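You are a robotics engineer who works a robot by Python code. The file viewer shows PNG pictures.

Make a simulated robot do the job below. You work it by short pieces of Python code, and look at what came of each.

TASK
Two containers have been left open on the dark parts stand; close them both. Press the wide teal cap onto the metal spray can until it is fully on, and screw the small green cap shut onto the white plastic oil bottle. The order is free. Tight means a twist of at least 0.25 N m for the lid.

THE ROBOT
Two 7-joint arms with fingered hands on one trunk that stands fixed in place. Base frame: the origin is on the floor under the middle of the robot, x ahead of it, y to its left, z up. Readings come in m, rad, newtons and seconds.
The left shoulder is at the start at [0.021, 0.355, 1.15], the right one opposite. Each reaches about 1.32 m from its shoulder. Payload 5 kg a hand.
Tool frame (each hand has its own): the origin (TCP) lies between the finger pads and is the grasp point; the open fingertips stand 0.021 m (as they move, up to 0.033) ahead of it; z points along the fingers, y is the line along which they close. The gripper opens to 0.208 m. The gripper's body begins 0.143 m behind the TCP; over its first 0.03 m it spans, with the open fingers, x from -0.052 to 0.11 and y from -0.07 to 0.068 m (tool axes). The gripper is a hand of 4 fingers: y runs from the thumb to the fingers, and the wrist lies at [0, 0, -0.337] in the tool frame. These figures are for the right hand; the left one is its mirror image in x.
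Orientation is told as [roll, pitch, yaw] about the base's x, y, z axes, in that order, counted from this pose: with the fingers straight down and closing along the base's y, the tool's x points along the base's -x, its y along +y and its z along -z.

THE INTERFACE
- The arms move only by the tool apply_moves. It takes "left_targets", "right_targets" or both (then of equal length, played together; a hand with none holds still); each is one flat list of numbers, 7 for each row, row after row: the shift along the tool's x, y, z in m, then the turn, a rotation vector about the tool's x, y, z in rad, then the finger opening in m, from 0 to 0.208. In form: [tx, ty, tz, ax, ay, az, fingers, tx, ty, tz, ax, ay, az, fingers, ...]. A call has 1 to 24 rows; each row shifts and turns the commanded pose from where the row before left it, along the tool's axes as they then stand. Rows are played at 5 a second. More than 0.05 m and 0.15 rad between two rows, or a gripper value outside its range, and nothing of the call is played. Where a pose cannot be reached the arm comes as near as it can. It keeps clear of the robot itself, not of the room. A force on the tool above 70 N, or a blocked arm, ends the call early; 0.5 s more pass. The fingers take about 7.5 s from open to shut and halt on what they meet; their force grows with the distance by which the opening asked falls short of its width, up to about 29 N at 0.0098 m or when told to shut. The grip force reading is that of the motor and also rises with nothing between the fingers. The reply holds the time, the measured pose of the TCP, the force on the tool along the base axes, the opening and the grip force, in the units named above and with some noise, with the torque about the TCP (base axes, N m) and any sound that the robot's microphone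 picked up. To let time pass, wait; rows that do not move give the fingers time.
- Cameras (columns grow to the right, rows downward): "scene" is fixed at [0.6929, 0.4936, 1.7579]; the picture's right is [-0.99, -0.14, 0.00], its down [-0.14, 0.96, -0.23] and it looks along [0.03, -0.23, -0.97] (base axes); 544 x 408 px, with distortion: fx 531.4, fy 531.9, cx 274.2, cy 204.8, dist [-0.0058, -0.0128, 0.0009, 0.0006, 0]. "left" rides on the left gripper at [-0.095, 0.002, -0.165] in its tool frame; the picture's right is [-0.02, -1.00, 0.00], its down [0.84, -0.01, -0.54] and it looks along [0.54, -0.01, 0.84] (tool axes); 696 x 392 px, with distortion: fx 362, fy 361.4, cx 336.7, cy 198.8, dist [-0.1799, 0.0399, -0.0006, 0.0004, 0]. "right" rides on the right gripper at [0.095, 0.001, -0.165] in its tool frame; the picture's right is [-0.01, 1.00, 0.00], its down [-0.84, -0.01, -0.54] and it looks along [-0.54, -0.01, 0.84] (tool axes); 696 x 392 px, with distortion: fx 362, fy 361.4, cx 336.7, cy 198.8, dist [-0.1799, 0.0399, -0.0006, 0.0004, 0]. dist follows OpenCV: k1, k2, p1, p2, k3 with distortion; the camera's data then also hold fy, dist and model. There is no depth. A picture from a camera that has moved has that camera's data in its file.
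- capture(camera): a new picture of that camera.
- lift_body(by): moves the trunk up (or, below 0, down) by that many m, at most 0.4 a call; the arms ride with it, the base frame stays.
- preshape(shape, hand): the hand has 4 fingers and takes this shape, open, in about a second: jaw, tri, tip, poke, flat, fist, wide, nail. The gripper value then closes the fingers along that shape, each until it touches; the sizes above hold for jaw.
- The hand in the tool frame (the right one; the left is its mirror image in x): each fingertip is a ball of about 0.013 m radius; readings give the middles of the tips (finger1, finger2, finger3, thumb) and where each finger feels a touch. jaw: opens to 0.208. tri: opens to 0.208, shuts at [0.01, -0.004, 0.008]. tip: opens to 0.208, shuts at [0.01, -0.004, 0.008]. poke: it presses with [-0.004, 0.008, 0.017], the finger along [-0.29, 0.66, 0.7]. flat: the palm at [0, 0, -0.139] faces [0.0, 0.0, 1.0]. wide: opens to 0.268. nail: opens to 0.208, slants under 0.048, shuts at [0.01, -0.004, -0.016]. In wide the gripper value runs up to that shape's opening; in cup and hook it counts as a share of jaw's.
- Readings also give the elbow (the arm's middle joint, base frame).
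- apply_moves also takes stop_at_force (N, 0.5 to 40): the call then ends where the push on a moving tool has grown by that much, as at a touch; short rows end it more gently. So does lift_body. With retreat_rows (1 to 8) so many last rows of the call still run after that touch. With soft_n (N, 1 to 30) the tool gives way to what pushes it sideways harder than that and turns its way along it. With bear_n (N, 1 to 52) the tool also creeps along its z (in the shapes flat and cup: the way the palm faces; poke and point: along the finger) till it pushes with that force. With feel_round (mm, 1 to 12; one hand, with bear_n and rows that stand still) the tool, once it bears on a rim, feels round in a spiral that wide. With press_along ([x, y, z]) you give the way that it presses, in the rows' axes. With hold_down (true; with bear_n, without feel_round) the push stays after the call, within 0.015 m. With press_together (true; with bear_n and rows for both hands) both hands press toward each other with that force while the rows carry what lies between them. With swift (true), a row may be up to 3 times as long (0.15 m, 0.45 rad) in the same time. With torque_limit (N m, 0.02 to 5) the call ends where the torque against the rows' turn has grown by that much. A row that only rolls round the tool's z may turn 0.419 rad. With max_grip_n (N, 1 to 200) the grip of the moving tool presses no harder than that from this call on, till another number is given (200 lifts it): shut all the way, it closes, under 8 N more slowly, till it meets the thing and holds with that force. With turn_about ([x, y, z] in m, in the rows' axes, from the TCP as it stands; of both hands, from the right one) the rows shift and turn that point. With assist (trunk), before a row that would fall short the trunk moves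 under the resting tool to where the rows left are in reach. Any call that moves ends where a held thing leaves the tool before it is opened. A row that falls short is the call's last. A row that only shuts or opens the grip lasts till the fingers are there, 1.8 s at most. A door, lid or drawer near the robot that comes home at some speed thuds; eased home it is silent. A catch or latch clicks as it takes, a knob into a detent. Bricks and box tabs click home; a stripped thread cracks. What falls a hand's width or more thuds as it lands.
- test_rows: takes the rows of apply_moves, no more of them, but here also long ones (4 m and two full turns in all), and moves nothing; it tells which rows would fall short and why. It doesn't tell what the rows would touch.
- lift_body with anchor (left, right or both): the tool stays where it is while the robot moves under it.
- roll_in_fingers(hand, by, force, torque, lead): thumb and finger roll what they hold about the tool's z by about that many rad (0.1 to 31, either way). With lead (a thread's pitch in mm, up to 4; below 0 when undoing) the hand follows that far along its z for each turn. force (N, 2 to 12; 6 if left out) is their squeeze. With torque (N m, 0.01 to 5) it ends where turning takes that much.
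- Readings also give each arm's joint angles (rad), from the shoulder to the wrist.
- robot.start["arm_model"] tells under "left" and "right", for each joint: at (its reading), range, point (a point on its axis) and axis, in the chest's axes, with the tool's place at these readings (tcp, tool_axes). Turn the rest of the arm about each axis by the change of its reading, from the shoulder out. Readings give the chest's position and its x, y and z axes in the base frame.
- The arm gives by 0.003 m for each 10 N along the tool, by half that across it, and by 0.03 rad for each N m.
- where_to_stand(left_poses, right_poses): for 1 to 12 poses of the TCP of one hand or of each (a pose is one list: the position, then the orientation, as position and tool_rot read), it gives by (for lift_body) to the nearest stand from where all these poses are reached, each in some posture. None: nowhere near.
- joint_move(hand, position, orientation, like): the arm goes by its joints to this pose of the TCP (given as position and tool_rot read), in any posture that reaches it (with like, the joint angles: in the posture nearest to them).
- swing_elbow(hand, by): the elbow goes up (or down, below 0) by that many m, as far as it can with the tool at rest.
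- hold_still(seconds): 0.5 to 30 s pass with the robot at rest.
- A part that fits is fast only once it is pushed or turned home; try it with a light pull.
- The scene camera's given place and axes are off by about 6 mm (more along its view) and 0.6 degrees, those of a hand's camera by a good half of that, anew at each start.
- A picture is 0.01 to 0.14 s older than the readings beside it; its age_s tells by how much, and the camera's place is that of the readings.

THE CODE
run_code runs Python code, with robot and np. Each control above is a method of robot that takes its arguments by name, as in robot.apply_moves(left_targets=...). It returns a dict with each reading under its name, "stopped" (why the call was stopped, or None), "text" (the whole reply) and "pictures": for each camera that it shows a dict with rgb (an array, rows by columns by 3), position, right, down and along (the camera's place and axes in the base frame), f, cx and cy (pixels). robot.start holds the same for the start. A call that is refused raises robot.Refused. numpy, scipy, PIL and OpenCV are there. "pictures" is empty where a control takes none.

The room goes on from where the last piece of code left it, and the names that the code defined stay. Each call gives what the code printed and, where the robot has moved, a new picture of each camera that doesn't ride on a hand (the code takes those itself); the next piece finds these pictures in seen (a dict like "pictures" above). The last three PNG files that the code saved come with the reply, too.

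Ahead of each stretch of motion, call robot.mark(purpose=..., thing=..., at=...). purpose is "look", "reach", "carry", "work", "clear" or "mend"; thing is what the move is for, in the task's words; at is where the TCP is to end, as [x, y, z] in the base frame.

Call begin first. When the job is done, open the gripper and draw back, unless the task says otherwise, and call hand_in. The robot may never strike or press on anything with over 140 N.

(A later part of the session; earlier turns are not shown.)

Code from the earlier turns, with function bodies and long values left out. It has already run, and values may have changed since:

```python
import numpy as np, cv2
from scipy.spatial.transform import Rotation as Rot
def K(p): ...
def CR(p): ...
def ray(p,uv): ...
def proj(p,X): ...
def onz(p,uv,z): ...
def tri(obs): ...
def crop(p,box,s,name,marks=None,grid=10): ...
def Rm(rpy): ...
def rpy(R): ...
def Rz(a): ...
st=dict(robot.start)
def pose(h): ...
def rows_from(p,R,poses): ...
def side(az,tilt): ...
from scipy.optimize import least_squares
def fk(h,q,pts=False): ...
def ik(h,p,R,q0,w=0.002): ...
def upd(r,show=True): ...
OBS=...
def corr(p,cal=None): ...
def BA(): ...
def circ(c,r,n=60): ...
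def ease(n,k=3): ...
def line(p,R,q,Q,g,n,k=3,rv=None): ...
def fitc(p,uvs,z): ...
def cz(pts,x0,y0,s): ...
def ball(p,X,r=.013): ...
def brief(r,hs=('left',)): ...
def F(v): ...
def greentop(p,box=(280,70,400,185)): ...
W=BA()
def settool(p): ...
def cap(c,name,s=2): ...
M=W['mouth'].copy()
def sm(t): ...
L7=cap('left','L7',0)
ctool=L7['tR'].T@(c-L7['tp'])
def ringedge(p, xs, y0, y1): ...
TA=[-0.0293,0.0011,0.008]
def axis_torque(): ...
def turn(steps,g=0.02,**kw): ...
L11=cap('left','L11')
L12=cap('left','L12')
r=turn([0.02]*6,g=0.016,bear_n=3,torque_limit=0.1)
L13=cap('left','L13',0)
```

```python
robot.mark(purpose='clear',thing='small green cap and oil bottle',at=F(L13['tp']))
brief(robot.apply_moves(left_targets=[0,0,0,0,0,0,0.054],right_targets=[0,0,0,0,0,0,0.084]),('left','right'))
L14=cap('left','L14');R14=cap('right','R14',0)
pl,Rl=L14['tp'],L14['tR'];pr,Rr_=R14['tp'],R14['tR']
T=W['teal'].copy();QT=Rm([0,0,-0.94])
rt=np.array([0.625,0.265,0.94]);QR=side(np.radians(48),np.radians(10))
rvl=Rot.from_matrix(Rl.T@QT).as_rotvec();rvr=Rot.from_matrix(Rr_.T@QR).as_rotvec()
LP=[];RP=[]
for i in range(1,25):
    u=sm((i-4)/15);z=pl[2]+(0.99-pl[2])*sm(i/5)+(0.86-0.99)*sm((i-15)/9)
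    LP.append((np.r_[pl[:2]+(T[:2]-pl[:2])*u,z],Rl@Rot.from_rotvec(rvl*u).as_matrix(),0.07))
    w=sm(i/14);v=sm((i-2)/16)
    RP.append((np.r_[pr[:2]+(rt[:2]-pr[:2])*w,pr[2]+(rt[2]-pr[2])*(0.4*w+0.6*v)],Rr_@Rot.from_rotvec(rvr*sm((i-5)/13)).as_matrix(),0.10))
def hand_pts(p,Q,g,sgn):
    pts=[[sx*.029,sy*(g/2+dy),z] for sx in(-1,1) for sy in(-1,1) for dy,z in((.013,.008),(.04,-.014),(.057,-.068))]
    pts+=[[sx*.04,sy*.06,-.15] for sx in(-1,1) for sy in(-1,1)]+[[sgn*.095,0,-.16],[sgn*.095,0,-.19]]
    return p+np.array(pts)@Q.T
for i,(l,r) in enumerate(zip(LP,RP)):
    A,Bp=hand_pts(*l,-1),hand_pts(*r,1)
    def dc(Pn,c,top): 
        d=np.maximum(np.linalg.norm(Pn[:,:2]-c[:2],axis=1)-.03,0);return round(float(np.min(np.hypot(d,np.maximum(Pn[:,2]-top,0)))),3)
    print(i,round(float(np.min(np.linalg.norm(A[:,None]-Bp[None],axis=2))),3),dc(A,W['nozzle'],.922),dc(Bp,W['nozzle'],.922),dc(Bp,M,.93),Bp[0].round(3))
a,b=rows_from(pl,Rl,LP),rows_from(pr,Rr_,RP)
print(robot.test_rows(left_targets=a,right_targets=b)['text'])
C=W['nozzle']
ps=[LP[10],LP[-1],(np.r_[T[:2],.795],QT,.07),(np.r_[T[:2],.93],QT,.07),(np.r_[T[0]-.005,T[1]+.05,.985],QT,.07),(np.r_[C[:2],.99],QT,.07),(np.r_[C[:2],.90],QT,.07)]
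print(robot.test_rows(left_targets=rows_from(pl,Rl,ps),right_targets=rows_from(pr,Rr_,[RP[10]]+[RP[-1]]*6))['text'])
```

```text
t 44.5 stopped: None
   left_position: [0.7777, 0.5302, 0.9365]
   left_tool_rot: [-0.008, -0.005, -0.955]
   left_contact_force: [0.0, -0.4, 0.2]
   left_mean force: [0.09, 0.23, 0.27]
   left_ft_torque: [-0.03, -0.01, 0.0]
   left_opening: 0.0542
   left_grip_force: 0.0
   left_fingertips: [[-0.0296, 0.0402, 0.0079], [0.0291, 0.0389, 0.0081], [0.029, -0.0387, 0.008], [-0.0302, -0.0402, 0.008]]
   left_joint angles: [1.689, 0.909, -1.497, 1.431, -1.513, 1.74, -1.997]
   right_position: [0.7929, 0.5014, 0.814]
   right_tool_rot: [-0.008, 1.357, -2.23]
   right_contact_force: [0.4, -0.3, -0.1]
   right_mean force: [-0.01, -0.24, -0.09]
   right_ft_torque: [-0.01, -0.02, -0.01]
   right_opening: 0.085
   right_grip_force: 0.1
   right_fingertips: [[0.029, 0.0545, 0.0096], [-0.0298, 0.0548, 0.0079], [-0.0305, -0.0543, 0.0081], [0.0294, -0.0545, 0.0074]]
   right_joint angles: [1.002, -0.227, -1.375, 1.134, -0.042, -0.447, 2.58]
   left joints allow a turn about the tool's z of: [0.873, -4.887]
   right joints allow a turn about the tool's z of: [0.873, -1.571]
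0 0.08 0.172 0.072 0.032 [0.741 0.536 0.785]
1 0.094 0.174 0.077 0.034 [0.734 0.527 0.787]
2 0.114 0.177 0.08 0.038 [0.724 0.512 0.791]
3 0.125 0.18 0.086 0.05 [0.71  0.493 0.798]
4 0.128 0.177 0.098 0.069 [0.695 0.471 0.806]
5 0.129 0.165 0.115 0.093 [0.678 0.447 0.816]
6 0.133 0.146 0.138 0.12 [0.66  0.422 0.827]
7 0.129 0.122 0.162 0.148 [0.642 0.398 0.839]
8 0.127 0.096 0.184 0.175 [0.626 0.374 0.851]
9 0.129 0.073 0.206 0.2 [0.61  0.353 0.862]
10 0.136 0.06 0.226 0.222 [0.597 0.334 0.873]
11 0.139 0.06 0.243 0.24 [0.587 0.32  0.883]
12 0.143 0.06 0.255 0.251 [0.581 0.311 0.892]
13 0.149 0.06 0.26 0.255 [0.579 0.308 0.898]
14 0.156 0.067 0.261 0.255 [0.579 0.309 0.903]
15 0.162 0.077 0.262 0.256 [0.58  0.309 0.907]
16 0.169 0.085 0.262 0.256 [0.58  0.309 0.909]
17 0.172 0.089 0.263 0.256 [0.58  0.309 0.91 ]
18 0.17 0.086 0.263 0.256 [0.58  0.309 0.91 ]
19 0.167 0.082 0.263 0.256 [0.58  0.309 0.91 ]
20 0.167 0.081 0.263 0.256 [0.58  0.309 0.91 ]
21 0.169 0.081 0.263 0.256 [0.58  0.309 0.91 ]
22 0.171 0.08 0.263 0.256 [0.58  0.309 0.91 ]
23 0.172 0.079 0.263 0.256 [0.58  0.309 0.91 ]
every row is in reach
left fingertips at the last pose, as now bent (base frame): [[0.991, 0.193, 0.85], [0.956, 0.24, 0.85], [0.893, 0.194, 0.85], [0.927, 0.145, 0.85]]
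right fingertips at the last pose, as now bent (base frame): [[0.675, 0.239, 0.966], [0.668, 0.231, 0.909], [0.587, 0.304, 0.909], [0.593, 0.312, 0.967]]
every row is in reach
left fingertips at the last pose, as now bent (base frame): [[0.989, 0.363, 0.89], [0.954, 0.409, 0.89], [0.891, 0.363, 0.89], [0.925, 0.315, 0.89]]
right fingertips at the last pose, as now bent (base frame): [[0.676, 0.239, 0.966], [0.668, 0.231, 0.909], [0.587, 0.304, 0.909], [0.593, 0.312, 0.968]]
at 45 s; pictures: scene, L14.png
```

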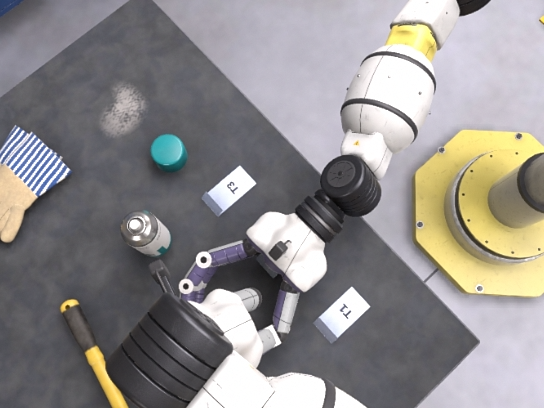

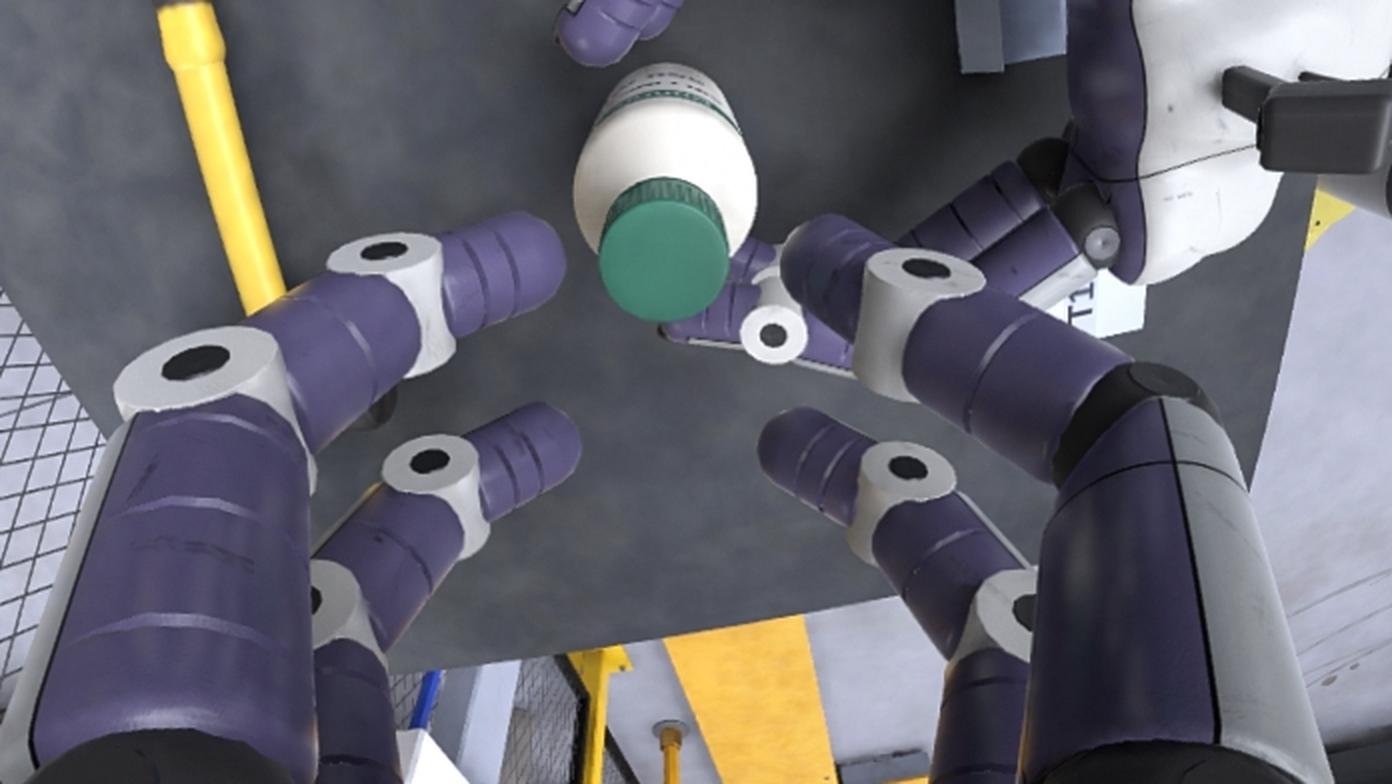

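```python
LP=[(p,Q,0.062) for p,Q,g in LP]
a=rows_from(pl,Rl,LP)
robot.mark(purpose='reach',thing='wide teal cap',at=F([T[0],T[1],0.796]))
brief(robot.apply_moves(left_targets=a,right_targets=b),('left','right'))
L15=cap('left','L15');R15=cap('right','R15')
print(L15['tp'],rpy(L15['tR']))
```

```text
t 49.8 stopped: None
   left_position: [0.9415, 0.1912, 0.8591]
   left_tool_rot: [-0.003, 0.002, -0.945]
   left_contact_force: [1.0, 0.6, 0.2]
   left_ft_torque: [0.0, -0.03, -0.01]
   left_opening: 0.061
   left_grip_force: 0.1
   left_fingertips: [[-0.0296, 0.0439, 0.0075], [0.0288, 0.0433, 0.0076], [0.0291, -0.0433, 0.0086], [-0.0303, -0.0425, 0.0082]]
   left_joint angles: [1.609, 0.19, -1.532, 0.759, -1.576, 1.63, -1.944]
   right_position: [0.624, 0.2645, 0.9384]
   right_tool_rot: [-0.002, 1.395, -2.307]
   right_contact_force: [0.9, -1.4, -0.8]
   right_ft_torque: [0.01, 0.01, -0.02]
   right_opening: 0.0996
   right_grip_force: 0.0
   right_fingertips: [[0.0289, 0.062, 0.0083], [-0.0284, 0.0628, 0.0089], [-0.0282, -0.0632, 0.0076], [0.0299, -0.0625, 0.0084]]
   right_joint angles: [0.929, 0.218, -1.335, 2.094, -0.059, -1.002, 2.583]
   left joints allow a turn about the tool's z of: [1.047, -4.887]
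   right joints allow a turn about the tool's z of: [1.571, -3.491]
[0.9398 0.1913 0.8582] [-0.0052  0.0032 -0.9457]
at 50 s; pictures: scene, L15.png, R15.png
```

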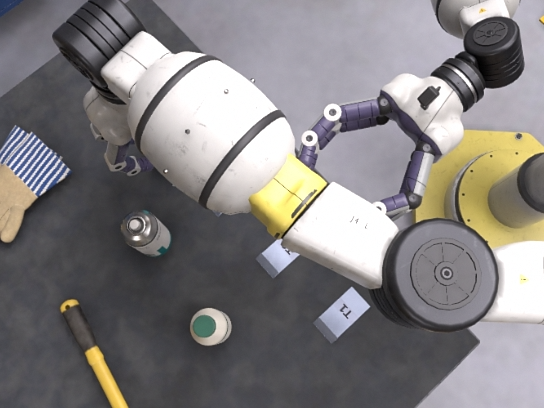

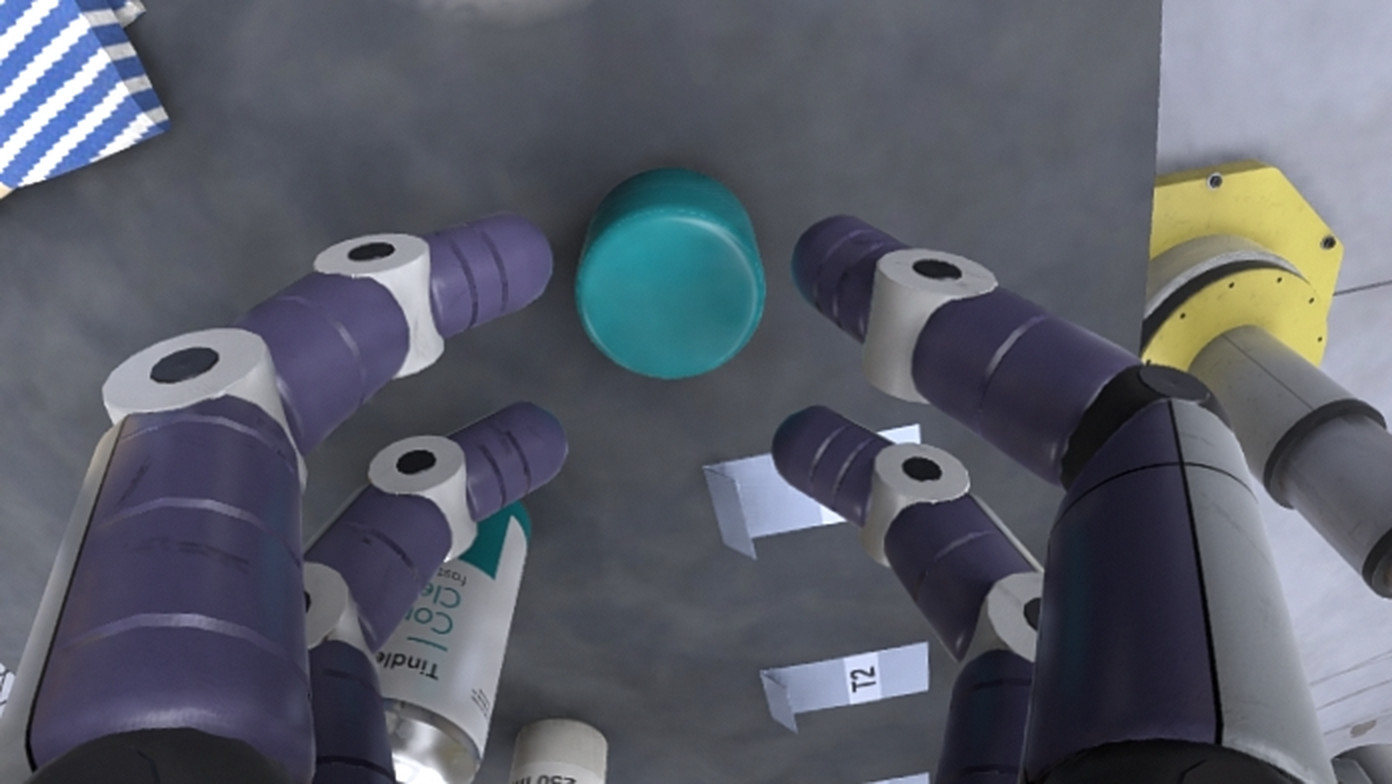

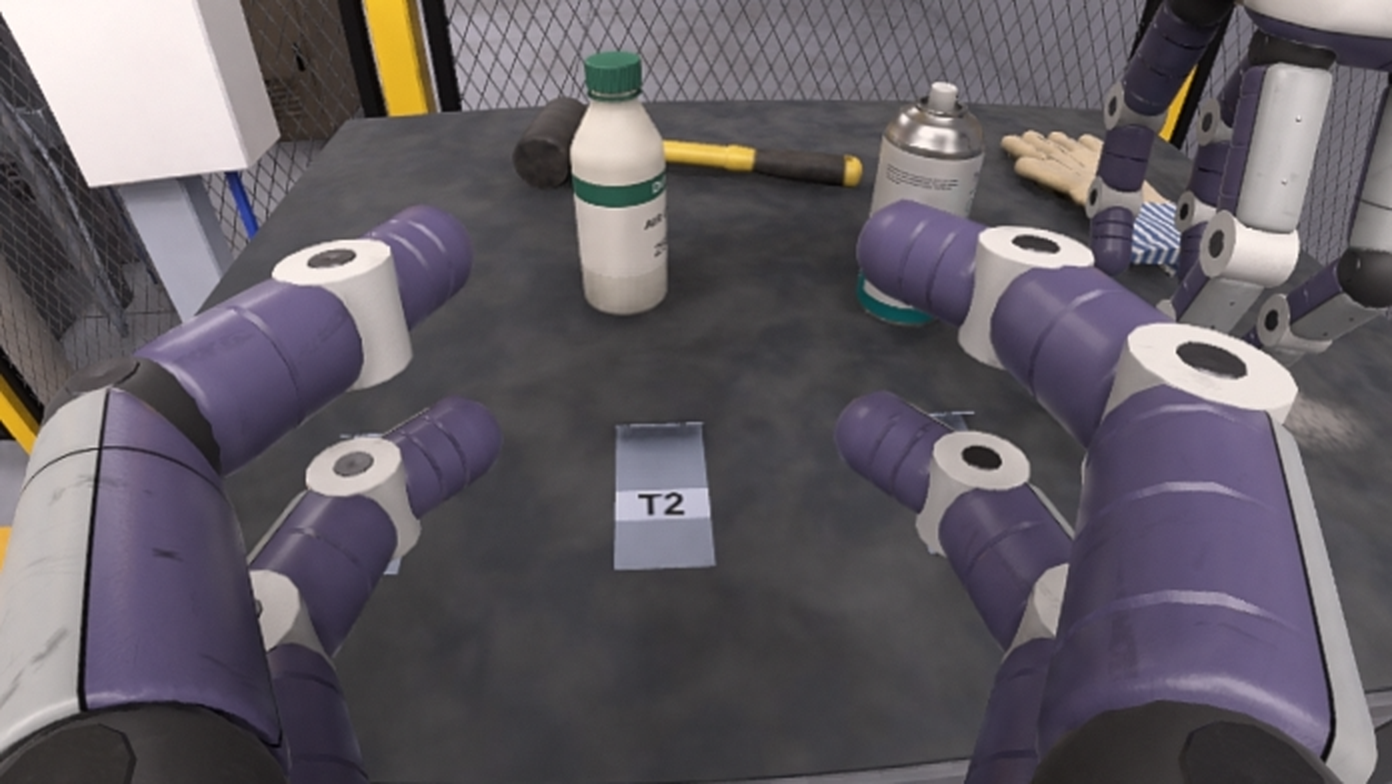

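```python
OBS['nozzle']['L7']=(75.0,103.5);OBS['nozzle']['L11']=(663.8,115);OBS['nozzle']['R15']=(471.8,43.5)
OBS['lab']['L7']=(162.3,60);OBS['lab']['L11']=(540.6,83)
OBS['T2a']['R15']=(357.3,282.8);OBS['T2b']['R15']=(306.8,284.8)
OBS['T3a']['L15']=(459.5,211.7);OBS['T3c']['L15']=(351,233)
W=BA()
C=W['nozzle'].copy();T=W['teal'].copy()
c=corr(L15)
crop(L15,(275,70,395,200),7,'a.png',marks=np.vstack([proj(c,circ([*T[:2],z],.0315)) for z in (0.7605,0.803)]))
c=corr(R15)
crop(R15,(420,25,510,105),11,'b.png',marks=np.vstack([proj(c,circ([*C[:2],z],r,40)) for z,r in ((0.88,.0295),(C[2],.0075))]))
crop(R15,(275,15,340,75),14,'c.png')
```

```text
scene [ 0.0009  0.001  -0.0104 -0.0024  0.0029 -0.0045] [0.003  0.003  0.0024 0.003  0.0029 0.0023]
left [ 0.     -0.0036 -0.0031  0.0007 -0.0007 -0.0019] [0.0005 0.0006 0.0009 0.0011 0.0013 0.0015]
right [-0.0012 -0.0003 -0.0001  0.0018  0.0108 -0.0055] [0.0014 0.0014 0.0017 0.0026 0.0035 0.0026]
table 0.7604356520296613 0.0008487137144604977 rms 1.0024866992247934
T3a [0.8015 0.1913 0.7609] [0.0005 0.0005 0.0009] {'S0': 0.2, 'R0': 0.4, 'L1': 0.2, 'L15': 0.6}
T3b [0.7631 0.2232 0.7605] [0.0006 0.0006 0.0009] {'S0': 0.2, 'R0': 0.5, 'L1': 0.4}
T3c [0.865  0.269  0.7603] [0.0005 0.0005 0.0009] {'S0': 0.3, 'L1': 0.4, 'L15': 0.1}
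T3d [0.8267 0.3006 0.7605] [0.0005 0.0005 0.001 ] {'S0': 0.4, 'L1': 0.4, 'L2': 0.2}
T2a [0.6786 0.2931 0.7604] [0.0004 0.0005 0.0009] {'S0': 0.3, 'L1': 0.4, 'L2': 0.2, 'R2': 1.3, 'R15': 1.1}
T2c [0.7427 0.3706 0.7604] [0.0004 0.0004 0.001 ] {'S0': 0.2, 'L1': 0.2, 'L2': 0.1}
T1a [0.5548 0.3956 0.7603] [0.0006 0.0006 0.001 ] {'S0': 0.4, 'R0': 0.3, 'L0': 0.2}
T1b [0.5164 0.4274 0.7604] [0.0006 0.0006 0.001 ] {'S0': 0.2, 'R0': 0.5, 'L0': 0.3}
teal [0.9399 0.1934 0.8038] [0.0008 0.0007 0.0011] {'S0': 0.0, 'R0': 0.1, 'L1': 0.6, 'L2': 0.3}
nozzle [0.9374 0.3633 0.9202] [0.0005 0.0005 0.0008] {'S0': 0.3, 'R0': 1.7, 'L1': 0.2, 'L2': 0.9, 'L7': 0.1, 'L11': 2.2, 'R15': 0.7}
green [0.8207 0.3955 0.777 ] [0.0006 0.0004 0.0013] {'S0': 0.5, 'L1': 0.4, 'L2': 0.7, 'R2': 0.3, 'L3': 2.4}
mouth [0.7968 0.5062 0.9292] [0.0005 0.0005 0.0013] {'S0': 0.3, 'L1': 0.1, 'L2': 0.0}
T2b [0.6402 0.3255 0.7604] [0.0008 0.0009 0.001 ] {'S0': 0.3, 'R2': 0.9, 'R15': 1.5}
lab [0.909  0.3786 0.8169] [0.0008 0.0005 0.0015] {'L2': 1.1, 'L1': 0.2, 'L3': 0.9, 'L7': 1.3, 'L11': 0.9}
at 50 s; pictures: a.png, b.png, c.png
```

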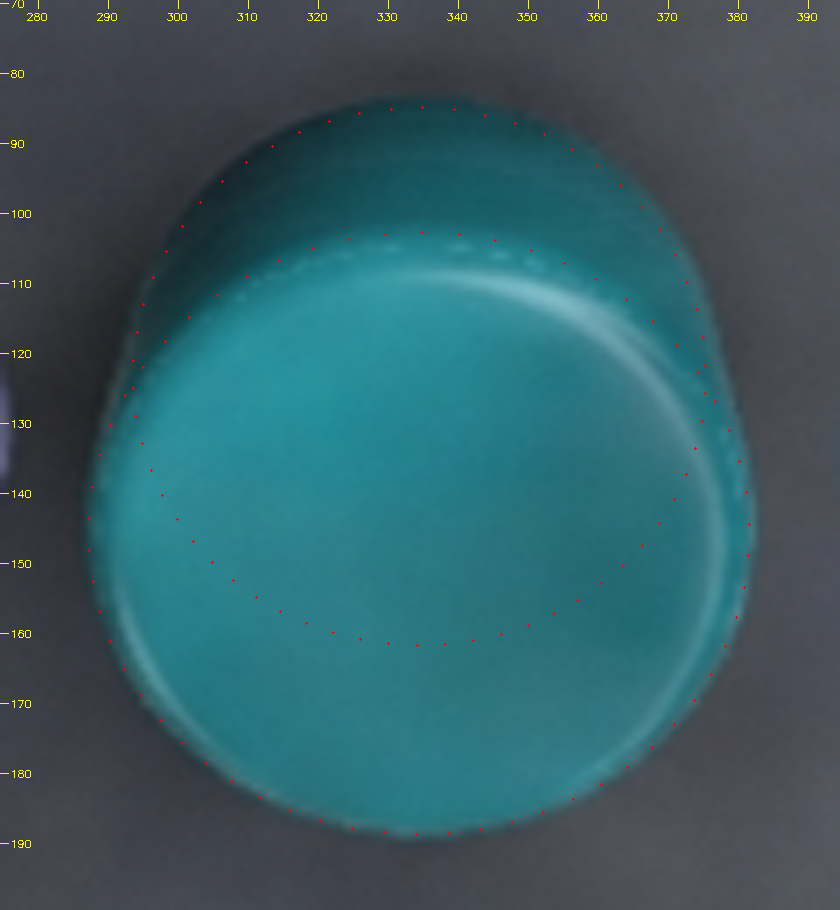

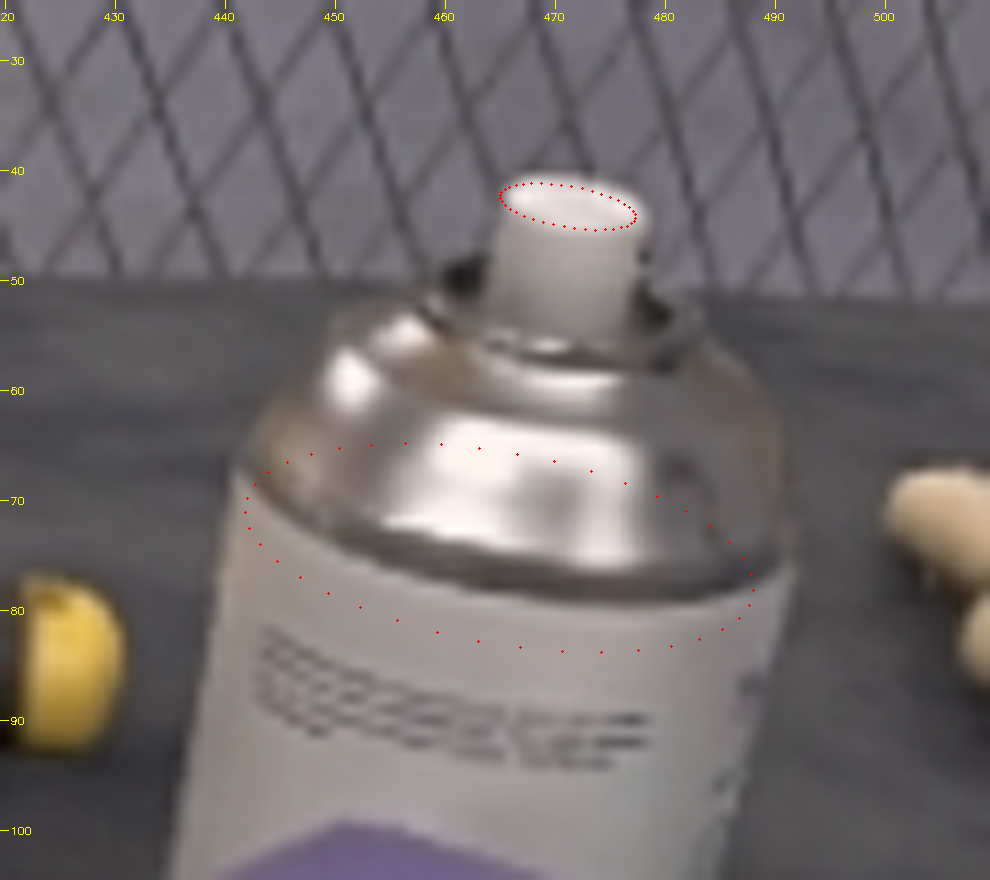

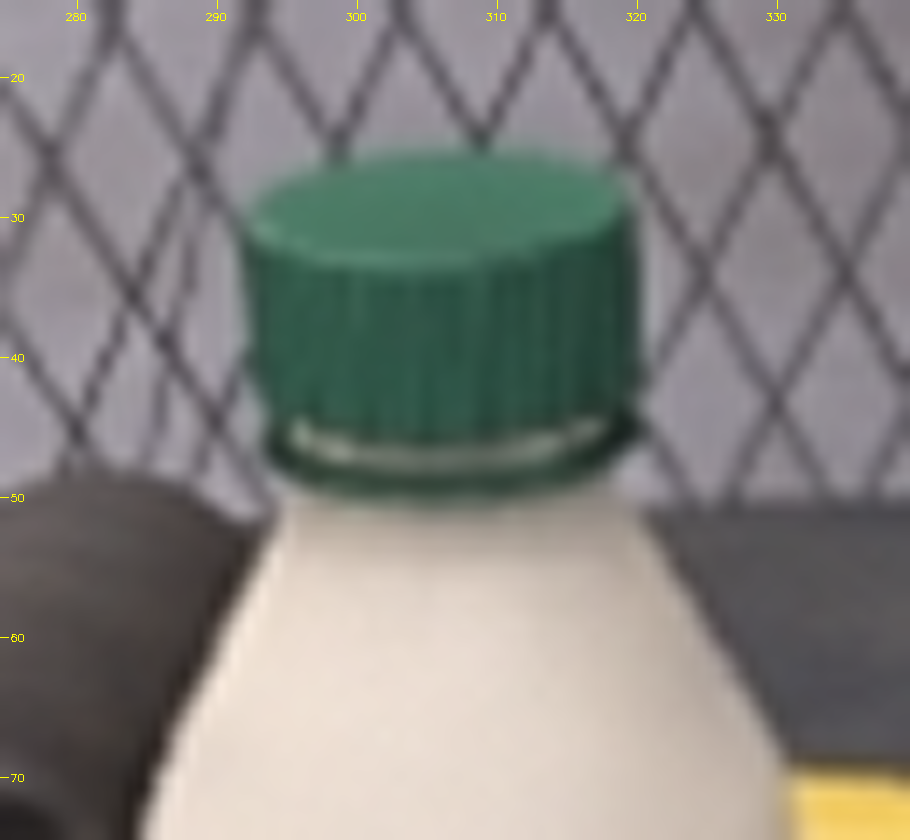

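```python
print('green top',tri([(corr(R15),(306,29.3)),(corr(L14),(331.7,129.5))]))
pl,Rl=L15['tp'],L15['tR'];print(Rl.T@(T-pl))
tl=np.array([0.9395,0.1922,0.7955]);QT=Rm([0,0,-0.945])
LP=line(pl,Rl,tl,QT,0.056,7,2)+[(tl,QT,0.02)]*2
brief(robot.apply_moves(left_targets=rows_from(pl,Rl,LP),max_grip_n=22))
L16=cap('left','L16');print(L16['tp'],rpy(L16['tR']))
```

```text
green top (array([0.797 , 0.5065, 0.9301]), [np.float64(0.000958506821411422), np.float64(0.0009585068214114326)])
[0.0015 0.0016 0.0544]
t 52.7 stopped: None
   left_position: [0.9422, 0.1935, 0.7944]
   left_tool_rot: [0.001, 0.001, -0.937]
   left_contact_force: [-0.2, -0.4, -0.5]
   left_mean force: [-0.03, 0.56, -0.02]
   left_ft_torque: [-0.13, 0.01, -0.03]
   left_opening: 0.0378
   left_grip_force: 21.8
   left_fingertips: [[-0.0286, 0.0293, 0.0073], [0.0285, 0.0294, 0.0076], [0.0287, -0.0311, 0.0077], [-0.0309, -0.0282, 0.0073]]
   left_touch: [[-0.0228, 0.0224, 0.0073], [0.0228, 0.0237, 0.007], [0.023, -0.0239, 0.0066], [-0.024, -0.0214, 0.0065]]
   left_joint angles: [1.546, 0.199, -1.55, 0.778, -1.602, 1.562, -1.929]
   left joints allow a turn about the tool's z of: [1.047, -4.887]
[0.9416 0.1921 0.7946] [ 0.0025 -0.     -0.9352]
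at 53 s; pictures: scene, L16.png
```

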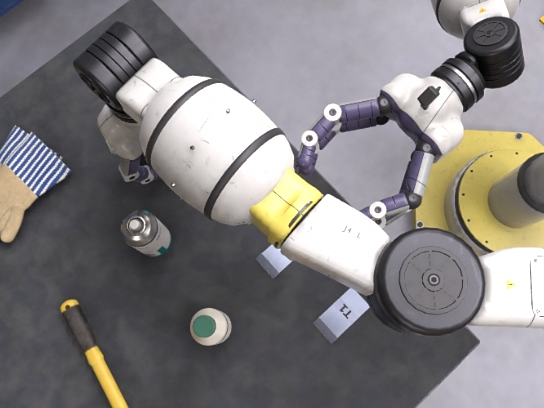

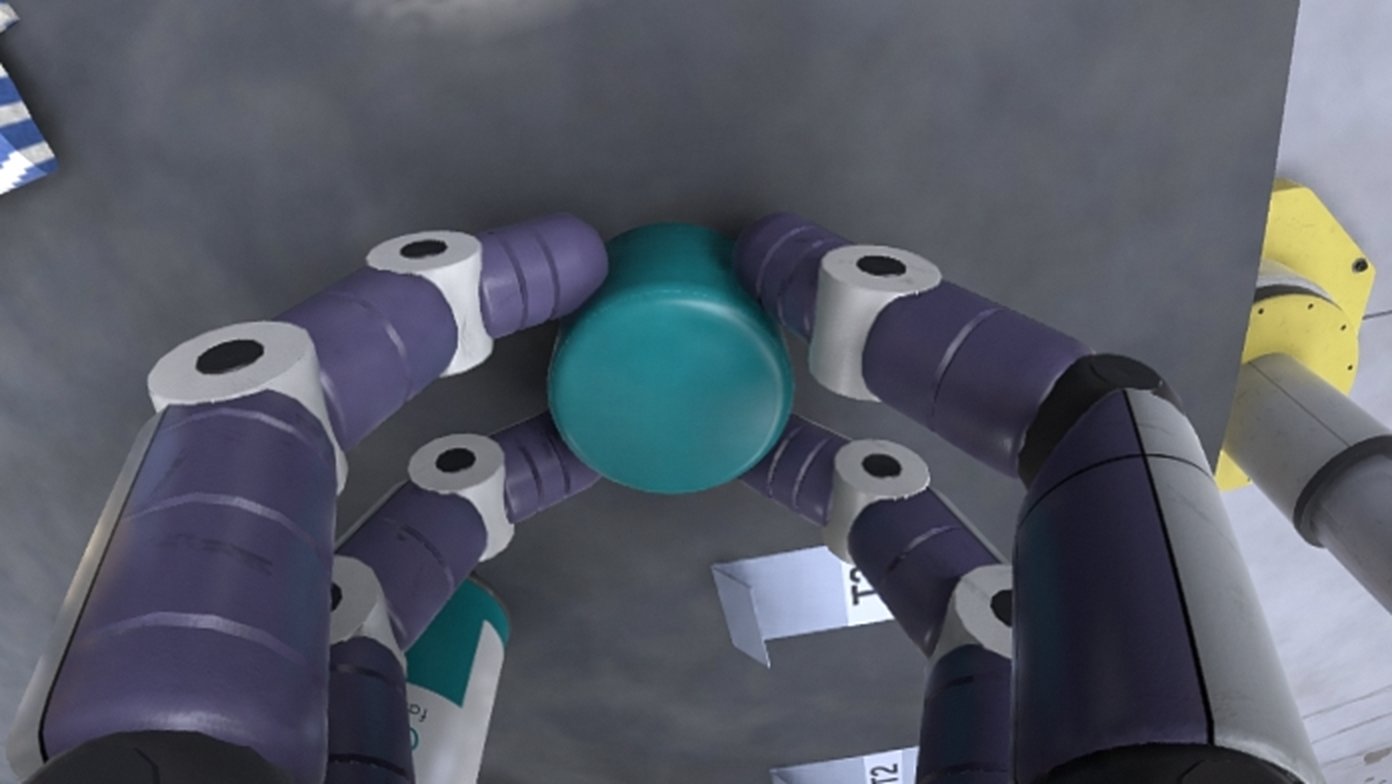

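```python
pl,Rl=L16['tp'],L16['tR']
LP=[]
for i in range(1,19):
    u=sm((i-6)/12);z=pl[2]+(0.975-pl[2])*sm(i/11)
    LP.append((np.r_[pl[:2]+(C[:2]-pl[:2])*u,z],Rl,0.02))
robot.mark(purpose='carry',thing='wide teal cap onto the spray can',at=F([C[0],C[1],0.922]))
brief(robot.apply_moves(left_targets=rows_from(pl,Rl,LP)))
L17=cap('left','L17',0);R17=cap('right','R17',0);print(L17['tp'],rpy(L17['tR']))
c=corr(L17)
crop(L17,(255,40,420,260),5,'a.png',marks=np.vstack([proj(c,circ([*C[:2],z],.031)) for z in (0.762,0.886)]))
crop(R17,(400,0,560,110),7,'b.png')
```

```text
t 56.8 stopped: None
   left_position: [0.9384, 0.3643, 0.9752]
   left_tool_rot: [0.001, -0.001, -0.937]
   left_contact_force: [0.3, 0.2, -0.1]
   left_ft_torque: [0.04, -0.02, 0.0]
   left_opening: 0.0374
   left_grip_force: 22.0
   left_fingertips: [[-0.0286, 0.0293, 0.0073], [0.0285, 0.0294, 0.0076], [0.0287, -0.0311, 0.0077], [-0.0298, -0.0267, 0.0069]]
   left_touch: [[-0.0235, 0.0216, 0.0074], [0.0226, 0.0241, 0.0071], [0.0226, -0.0231, 0.0061], [-0.024, -0.0208, 0.0072]]
   left_joint angles: [1.724, 0.398, -1.506, 0.808, -1.555, 1.754, -2.093]
   left joints allow a turn about the tool's z of: [0.873, -5.061]
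[0.9362 0.3634 0.9744] [ 0.0023 -0.0034 -0.9368]
at 57 s; pictures: scene, a.png, b.png
```

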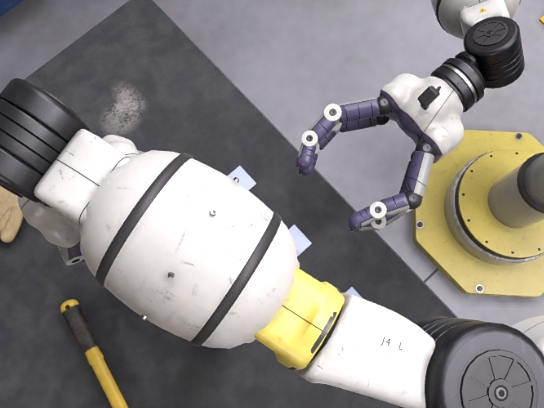

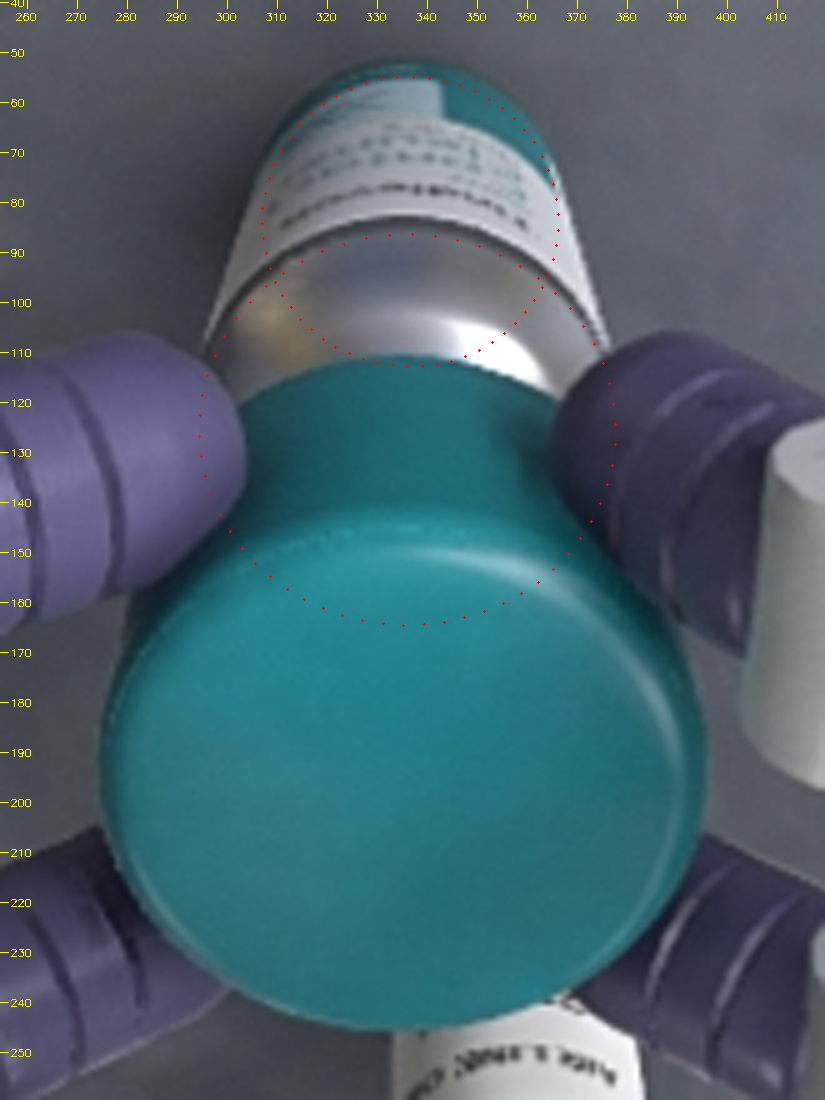

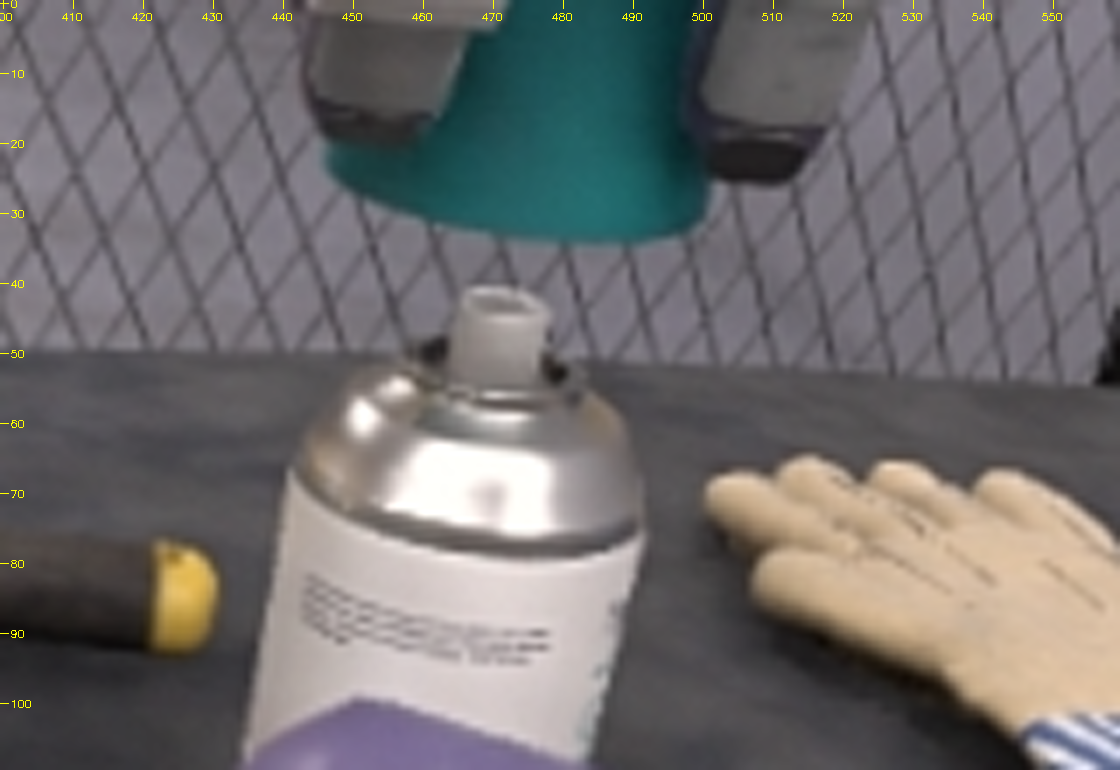

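```python
cl,cr=corr(L17),corr(R17)
def fit2(views,x0):
    def f(x):
        r=[]
        for p,uvs in views:
            pts=proj(p,circ(x[:3],x[3],1440))
            r+=[np.min(np.linalg.norm(pts-uv,axis=1)) for uv in np.array(uvs)]
        return r
    s=least_squares(f,x0,x_scale=.001,diff_step=1e-4);return s.x,np.sqrt(np.mean(s.fun**2))
canL=cz([(213,338),(240,295),(290,250),(350,222),(408,214),(470,224),(530,256),(575,303),(600,345)],255,40,5)
canR=cz([(290,470),(310,497),(360,526),(430,549),(510,561),(580,558),(625,545),(644,530)],400,0,7)
capL=cz([(240,407),(290,375),(350,357),(405,352),(460,358),(520,380),(558,405)],255,40,5)
capR=cz([(326,165),(345,188),(400,212),(480,233),(560,243),(640,241),(690,228),(708,205)],400,0,7)
a_,e=fit2([(cl,canL),(cr,canR)],[*C[:2],.886,.031]);print('can',a_,e,L17['tR'].T@(a_[:3]-L17['tp']))
b_,e=fit2([(cl,capL),(cr,capR)],[*C[:2],.94,.032]);print('cap',b_,e,L17['tR'].T@(b_[:3]-L17['tp']))
for nm,uv,z in(('can',canL,.886),('cap',capL,L17['tp'][2]-.0343)):
    c,r_,e=fitc(cl,uv,z);print(nm,c,r_,e,L17['tR'].T@(c-L17['tp']))
def az(p,uv): d=ray(p,uv)[1];return np.arctan2(d[1],d[0])
D=np.linalg.norm(C[:2]-cr['position'][:2])
for nm,(l,r) in (('can',cz([(283,500),(641,560)],400,0,7)),('can2',cz([(252,710),(603,730)],400,0,7)),('cap',cz([(325,158),(710,195)],400,0,7))):
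    print(nm,(az(cr,l)+az(cr,r))/2,(az(cr,l)+az(cr,r))/2*D,(az(cr,l)-az(cr,r))*D)
```

```text
can [0.9387 0.3624 0.8858 0.0318] 0.5226210450114278 [-0.002   0.0011  0.0886]
cap [0.9373 0.3646 0.9414 0.0328] 0.512279847364539 [0.0004 0.0014 0.033 ]
can [0.9398 0.3608 0.886 ] 0.03036769105295988 0.00015267699851778438 [-0.0039  0.0011  0.0884]
cap [0.9392 0.362  0.9401] 0.02952773006312733 5.188256787219257e-05 [-0.0028  0.0014  0.0343]
can 0.4680355409990775 0.21536064078451392 0.06528469750450748
can2 0.4657849202916242 0.21432504610150033 0.06541603083564407
cap 0.47404798583819896 0.21812719131285785 0.0642757550744018
at 57 s; pictures: none, as the robot has not moved
```

```python
rows=[]
ts=np.diff(np.r_[0,ease(6,2)])
for t in ts: rows+=[-0.002*t,-0.0003*t,0.042*t,0,0,0,0.02]
brief(robot.apply_moves(left_targets=F(rows)))
L18=cap('left','L18',0);R18=cap('right','R18',0);print(L18['tp'],rpy(L18['tR']))
crop(L18,(275,40,400,160),7,'a.png')
crop(R18,(410,10,530,110),9,'b.png')
```

```text
t 58.5 stopped: None
   left_position: [0.9388, 0.3637, 0.9337]
   left_tool_rot: [0.001, 0.001, -0.937]
   left_contact_force: [-0.1, -0.4, -0.1]
   left_ft_torque: [0.05, -0.01, -0.02]
   left_opening: 0.0371
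   left_grip_force: 21.7
   left_fingertips: [[-0.0286, 0.0293, 0.0073], [0.0296, 0.0287, 0.0071], [0.0289, -0.0301, 0.007], [-0.03, -0.0263, 0.0062]]
   left_touch: [[-0.0229, 0.0217, 0.006], [0.0235, 0.0235, 0.0073], [0.0228, -0.024, 0.0072], [-0.0247, -0.0197, 0.0054]]
   left_joint angles: [1.682, 0.41, -1.513, 0.84, -1.566, 1.712, -2.073]
   left joints allow a turn about the tool's z of: [0.873, -5.061]
[0.9377 0.3625 0.9329] [ 0.0025 -0.0001 -0.9361]
at 58 s; pictures: scene, a.png, b.png
```

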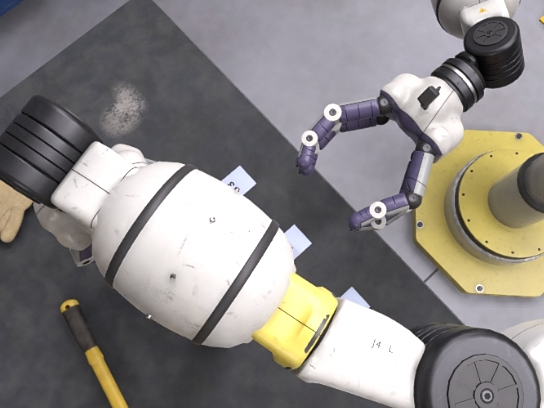

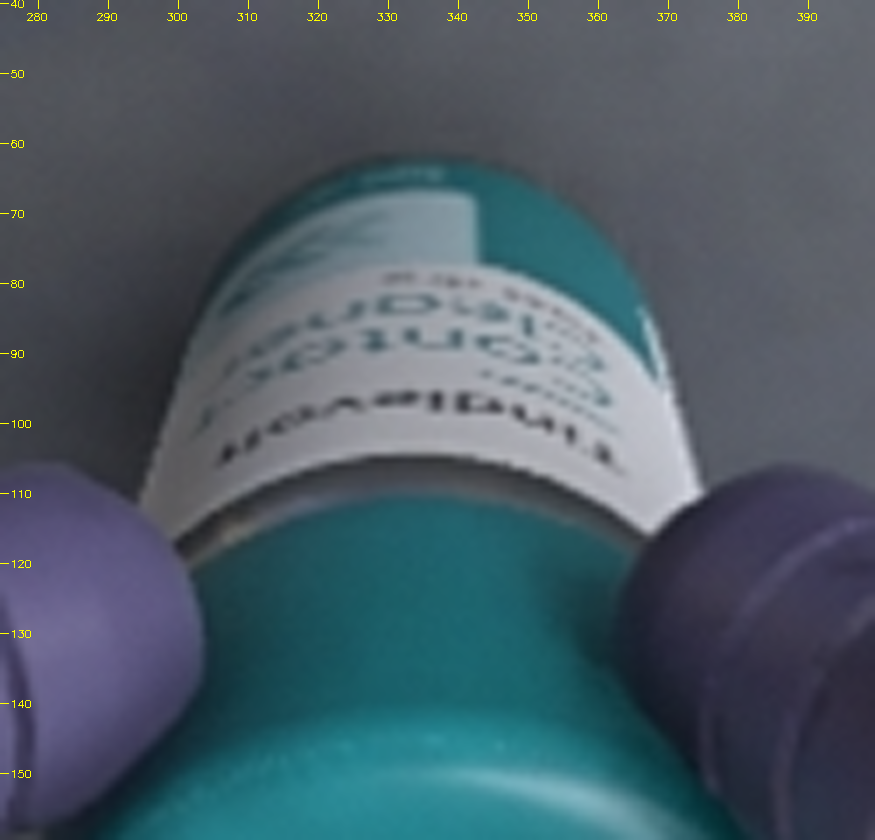

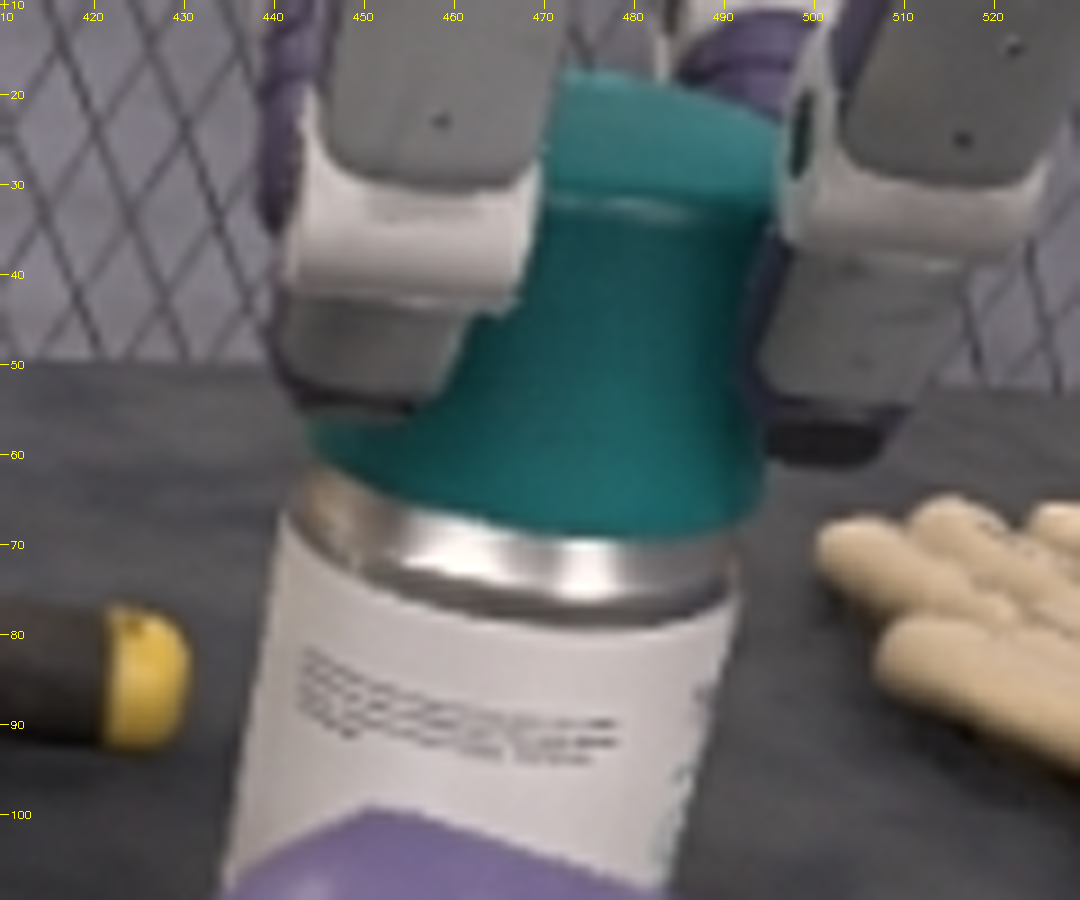

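```python
robot.mark(purpose='work',thing='wide teal cap: press it home on the spray can',at=F([C[0],C[1],0.920]))
brief(robot.apply_moves(left_targets=[0,0,0.002,0,0,0,0.015]*3+[0,0,0.0012,0,0,0,0.015]*16,stop_at_force=30,max_grip_n=28))
L19=cap('left','L19',0);R19=cap('right','R19',0);print(L19['tp'],rpy(L19['tR']))
crop(L19,(255,40,420,260),5,'a.png')
crop(R19,(410,10,530,110),9,'b.png')
```

```text
t 62.5 stopped: None
   left_position: [0.94, 0.3628, 0.9242]
   left_tool_rot: [0.009, -0.008, -0.935]
   left_contact_force: [2.9, 3.1, 27.5]
   left_ft_torque: [0.11, 0.06, 0.1]
   left_opening: 0.039
   left_grip_force: 27.9
   left_fingertips: [[-0.0286, 0.0293, 0.0073], [0.0294, 0.0295, 0.0068], [0.0286, -0.0284, 0.0068], [-0.032, -0.0262, 0.0059]]
   left_touch: [[-0.0225, 0.0225, 0.0066], [0.023, 0.0223, 0.0055], [0.0219, -0.0229, 0.0071], [-0.0253, -0.0202, 0.0062]]
   left_joint angles: [1.669, 0.415, -1.513, 0.85, -1.571, 1.695, -2.07]
   left joints allow a turn about the tool's z of: [0.873, -5.061]
   heard: snap
[0.9384 0.3622 0.9224] [ 0.0076 -0.0052 -0.9361]
at 63 s; pictures: scene, a.png, b.png
```

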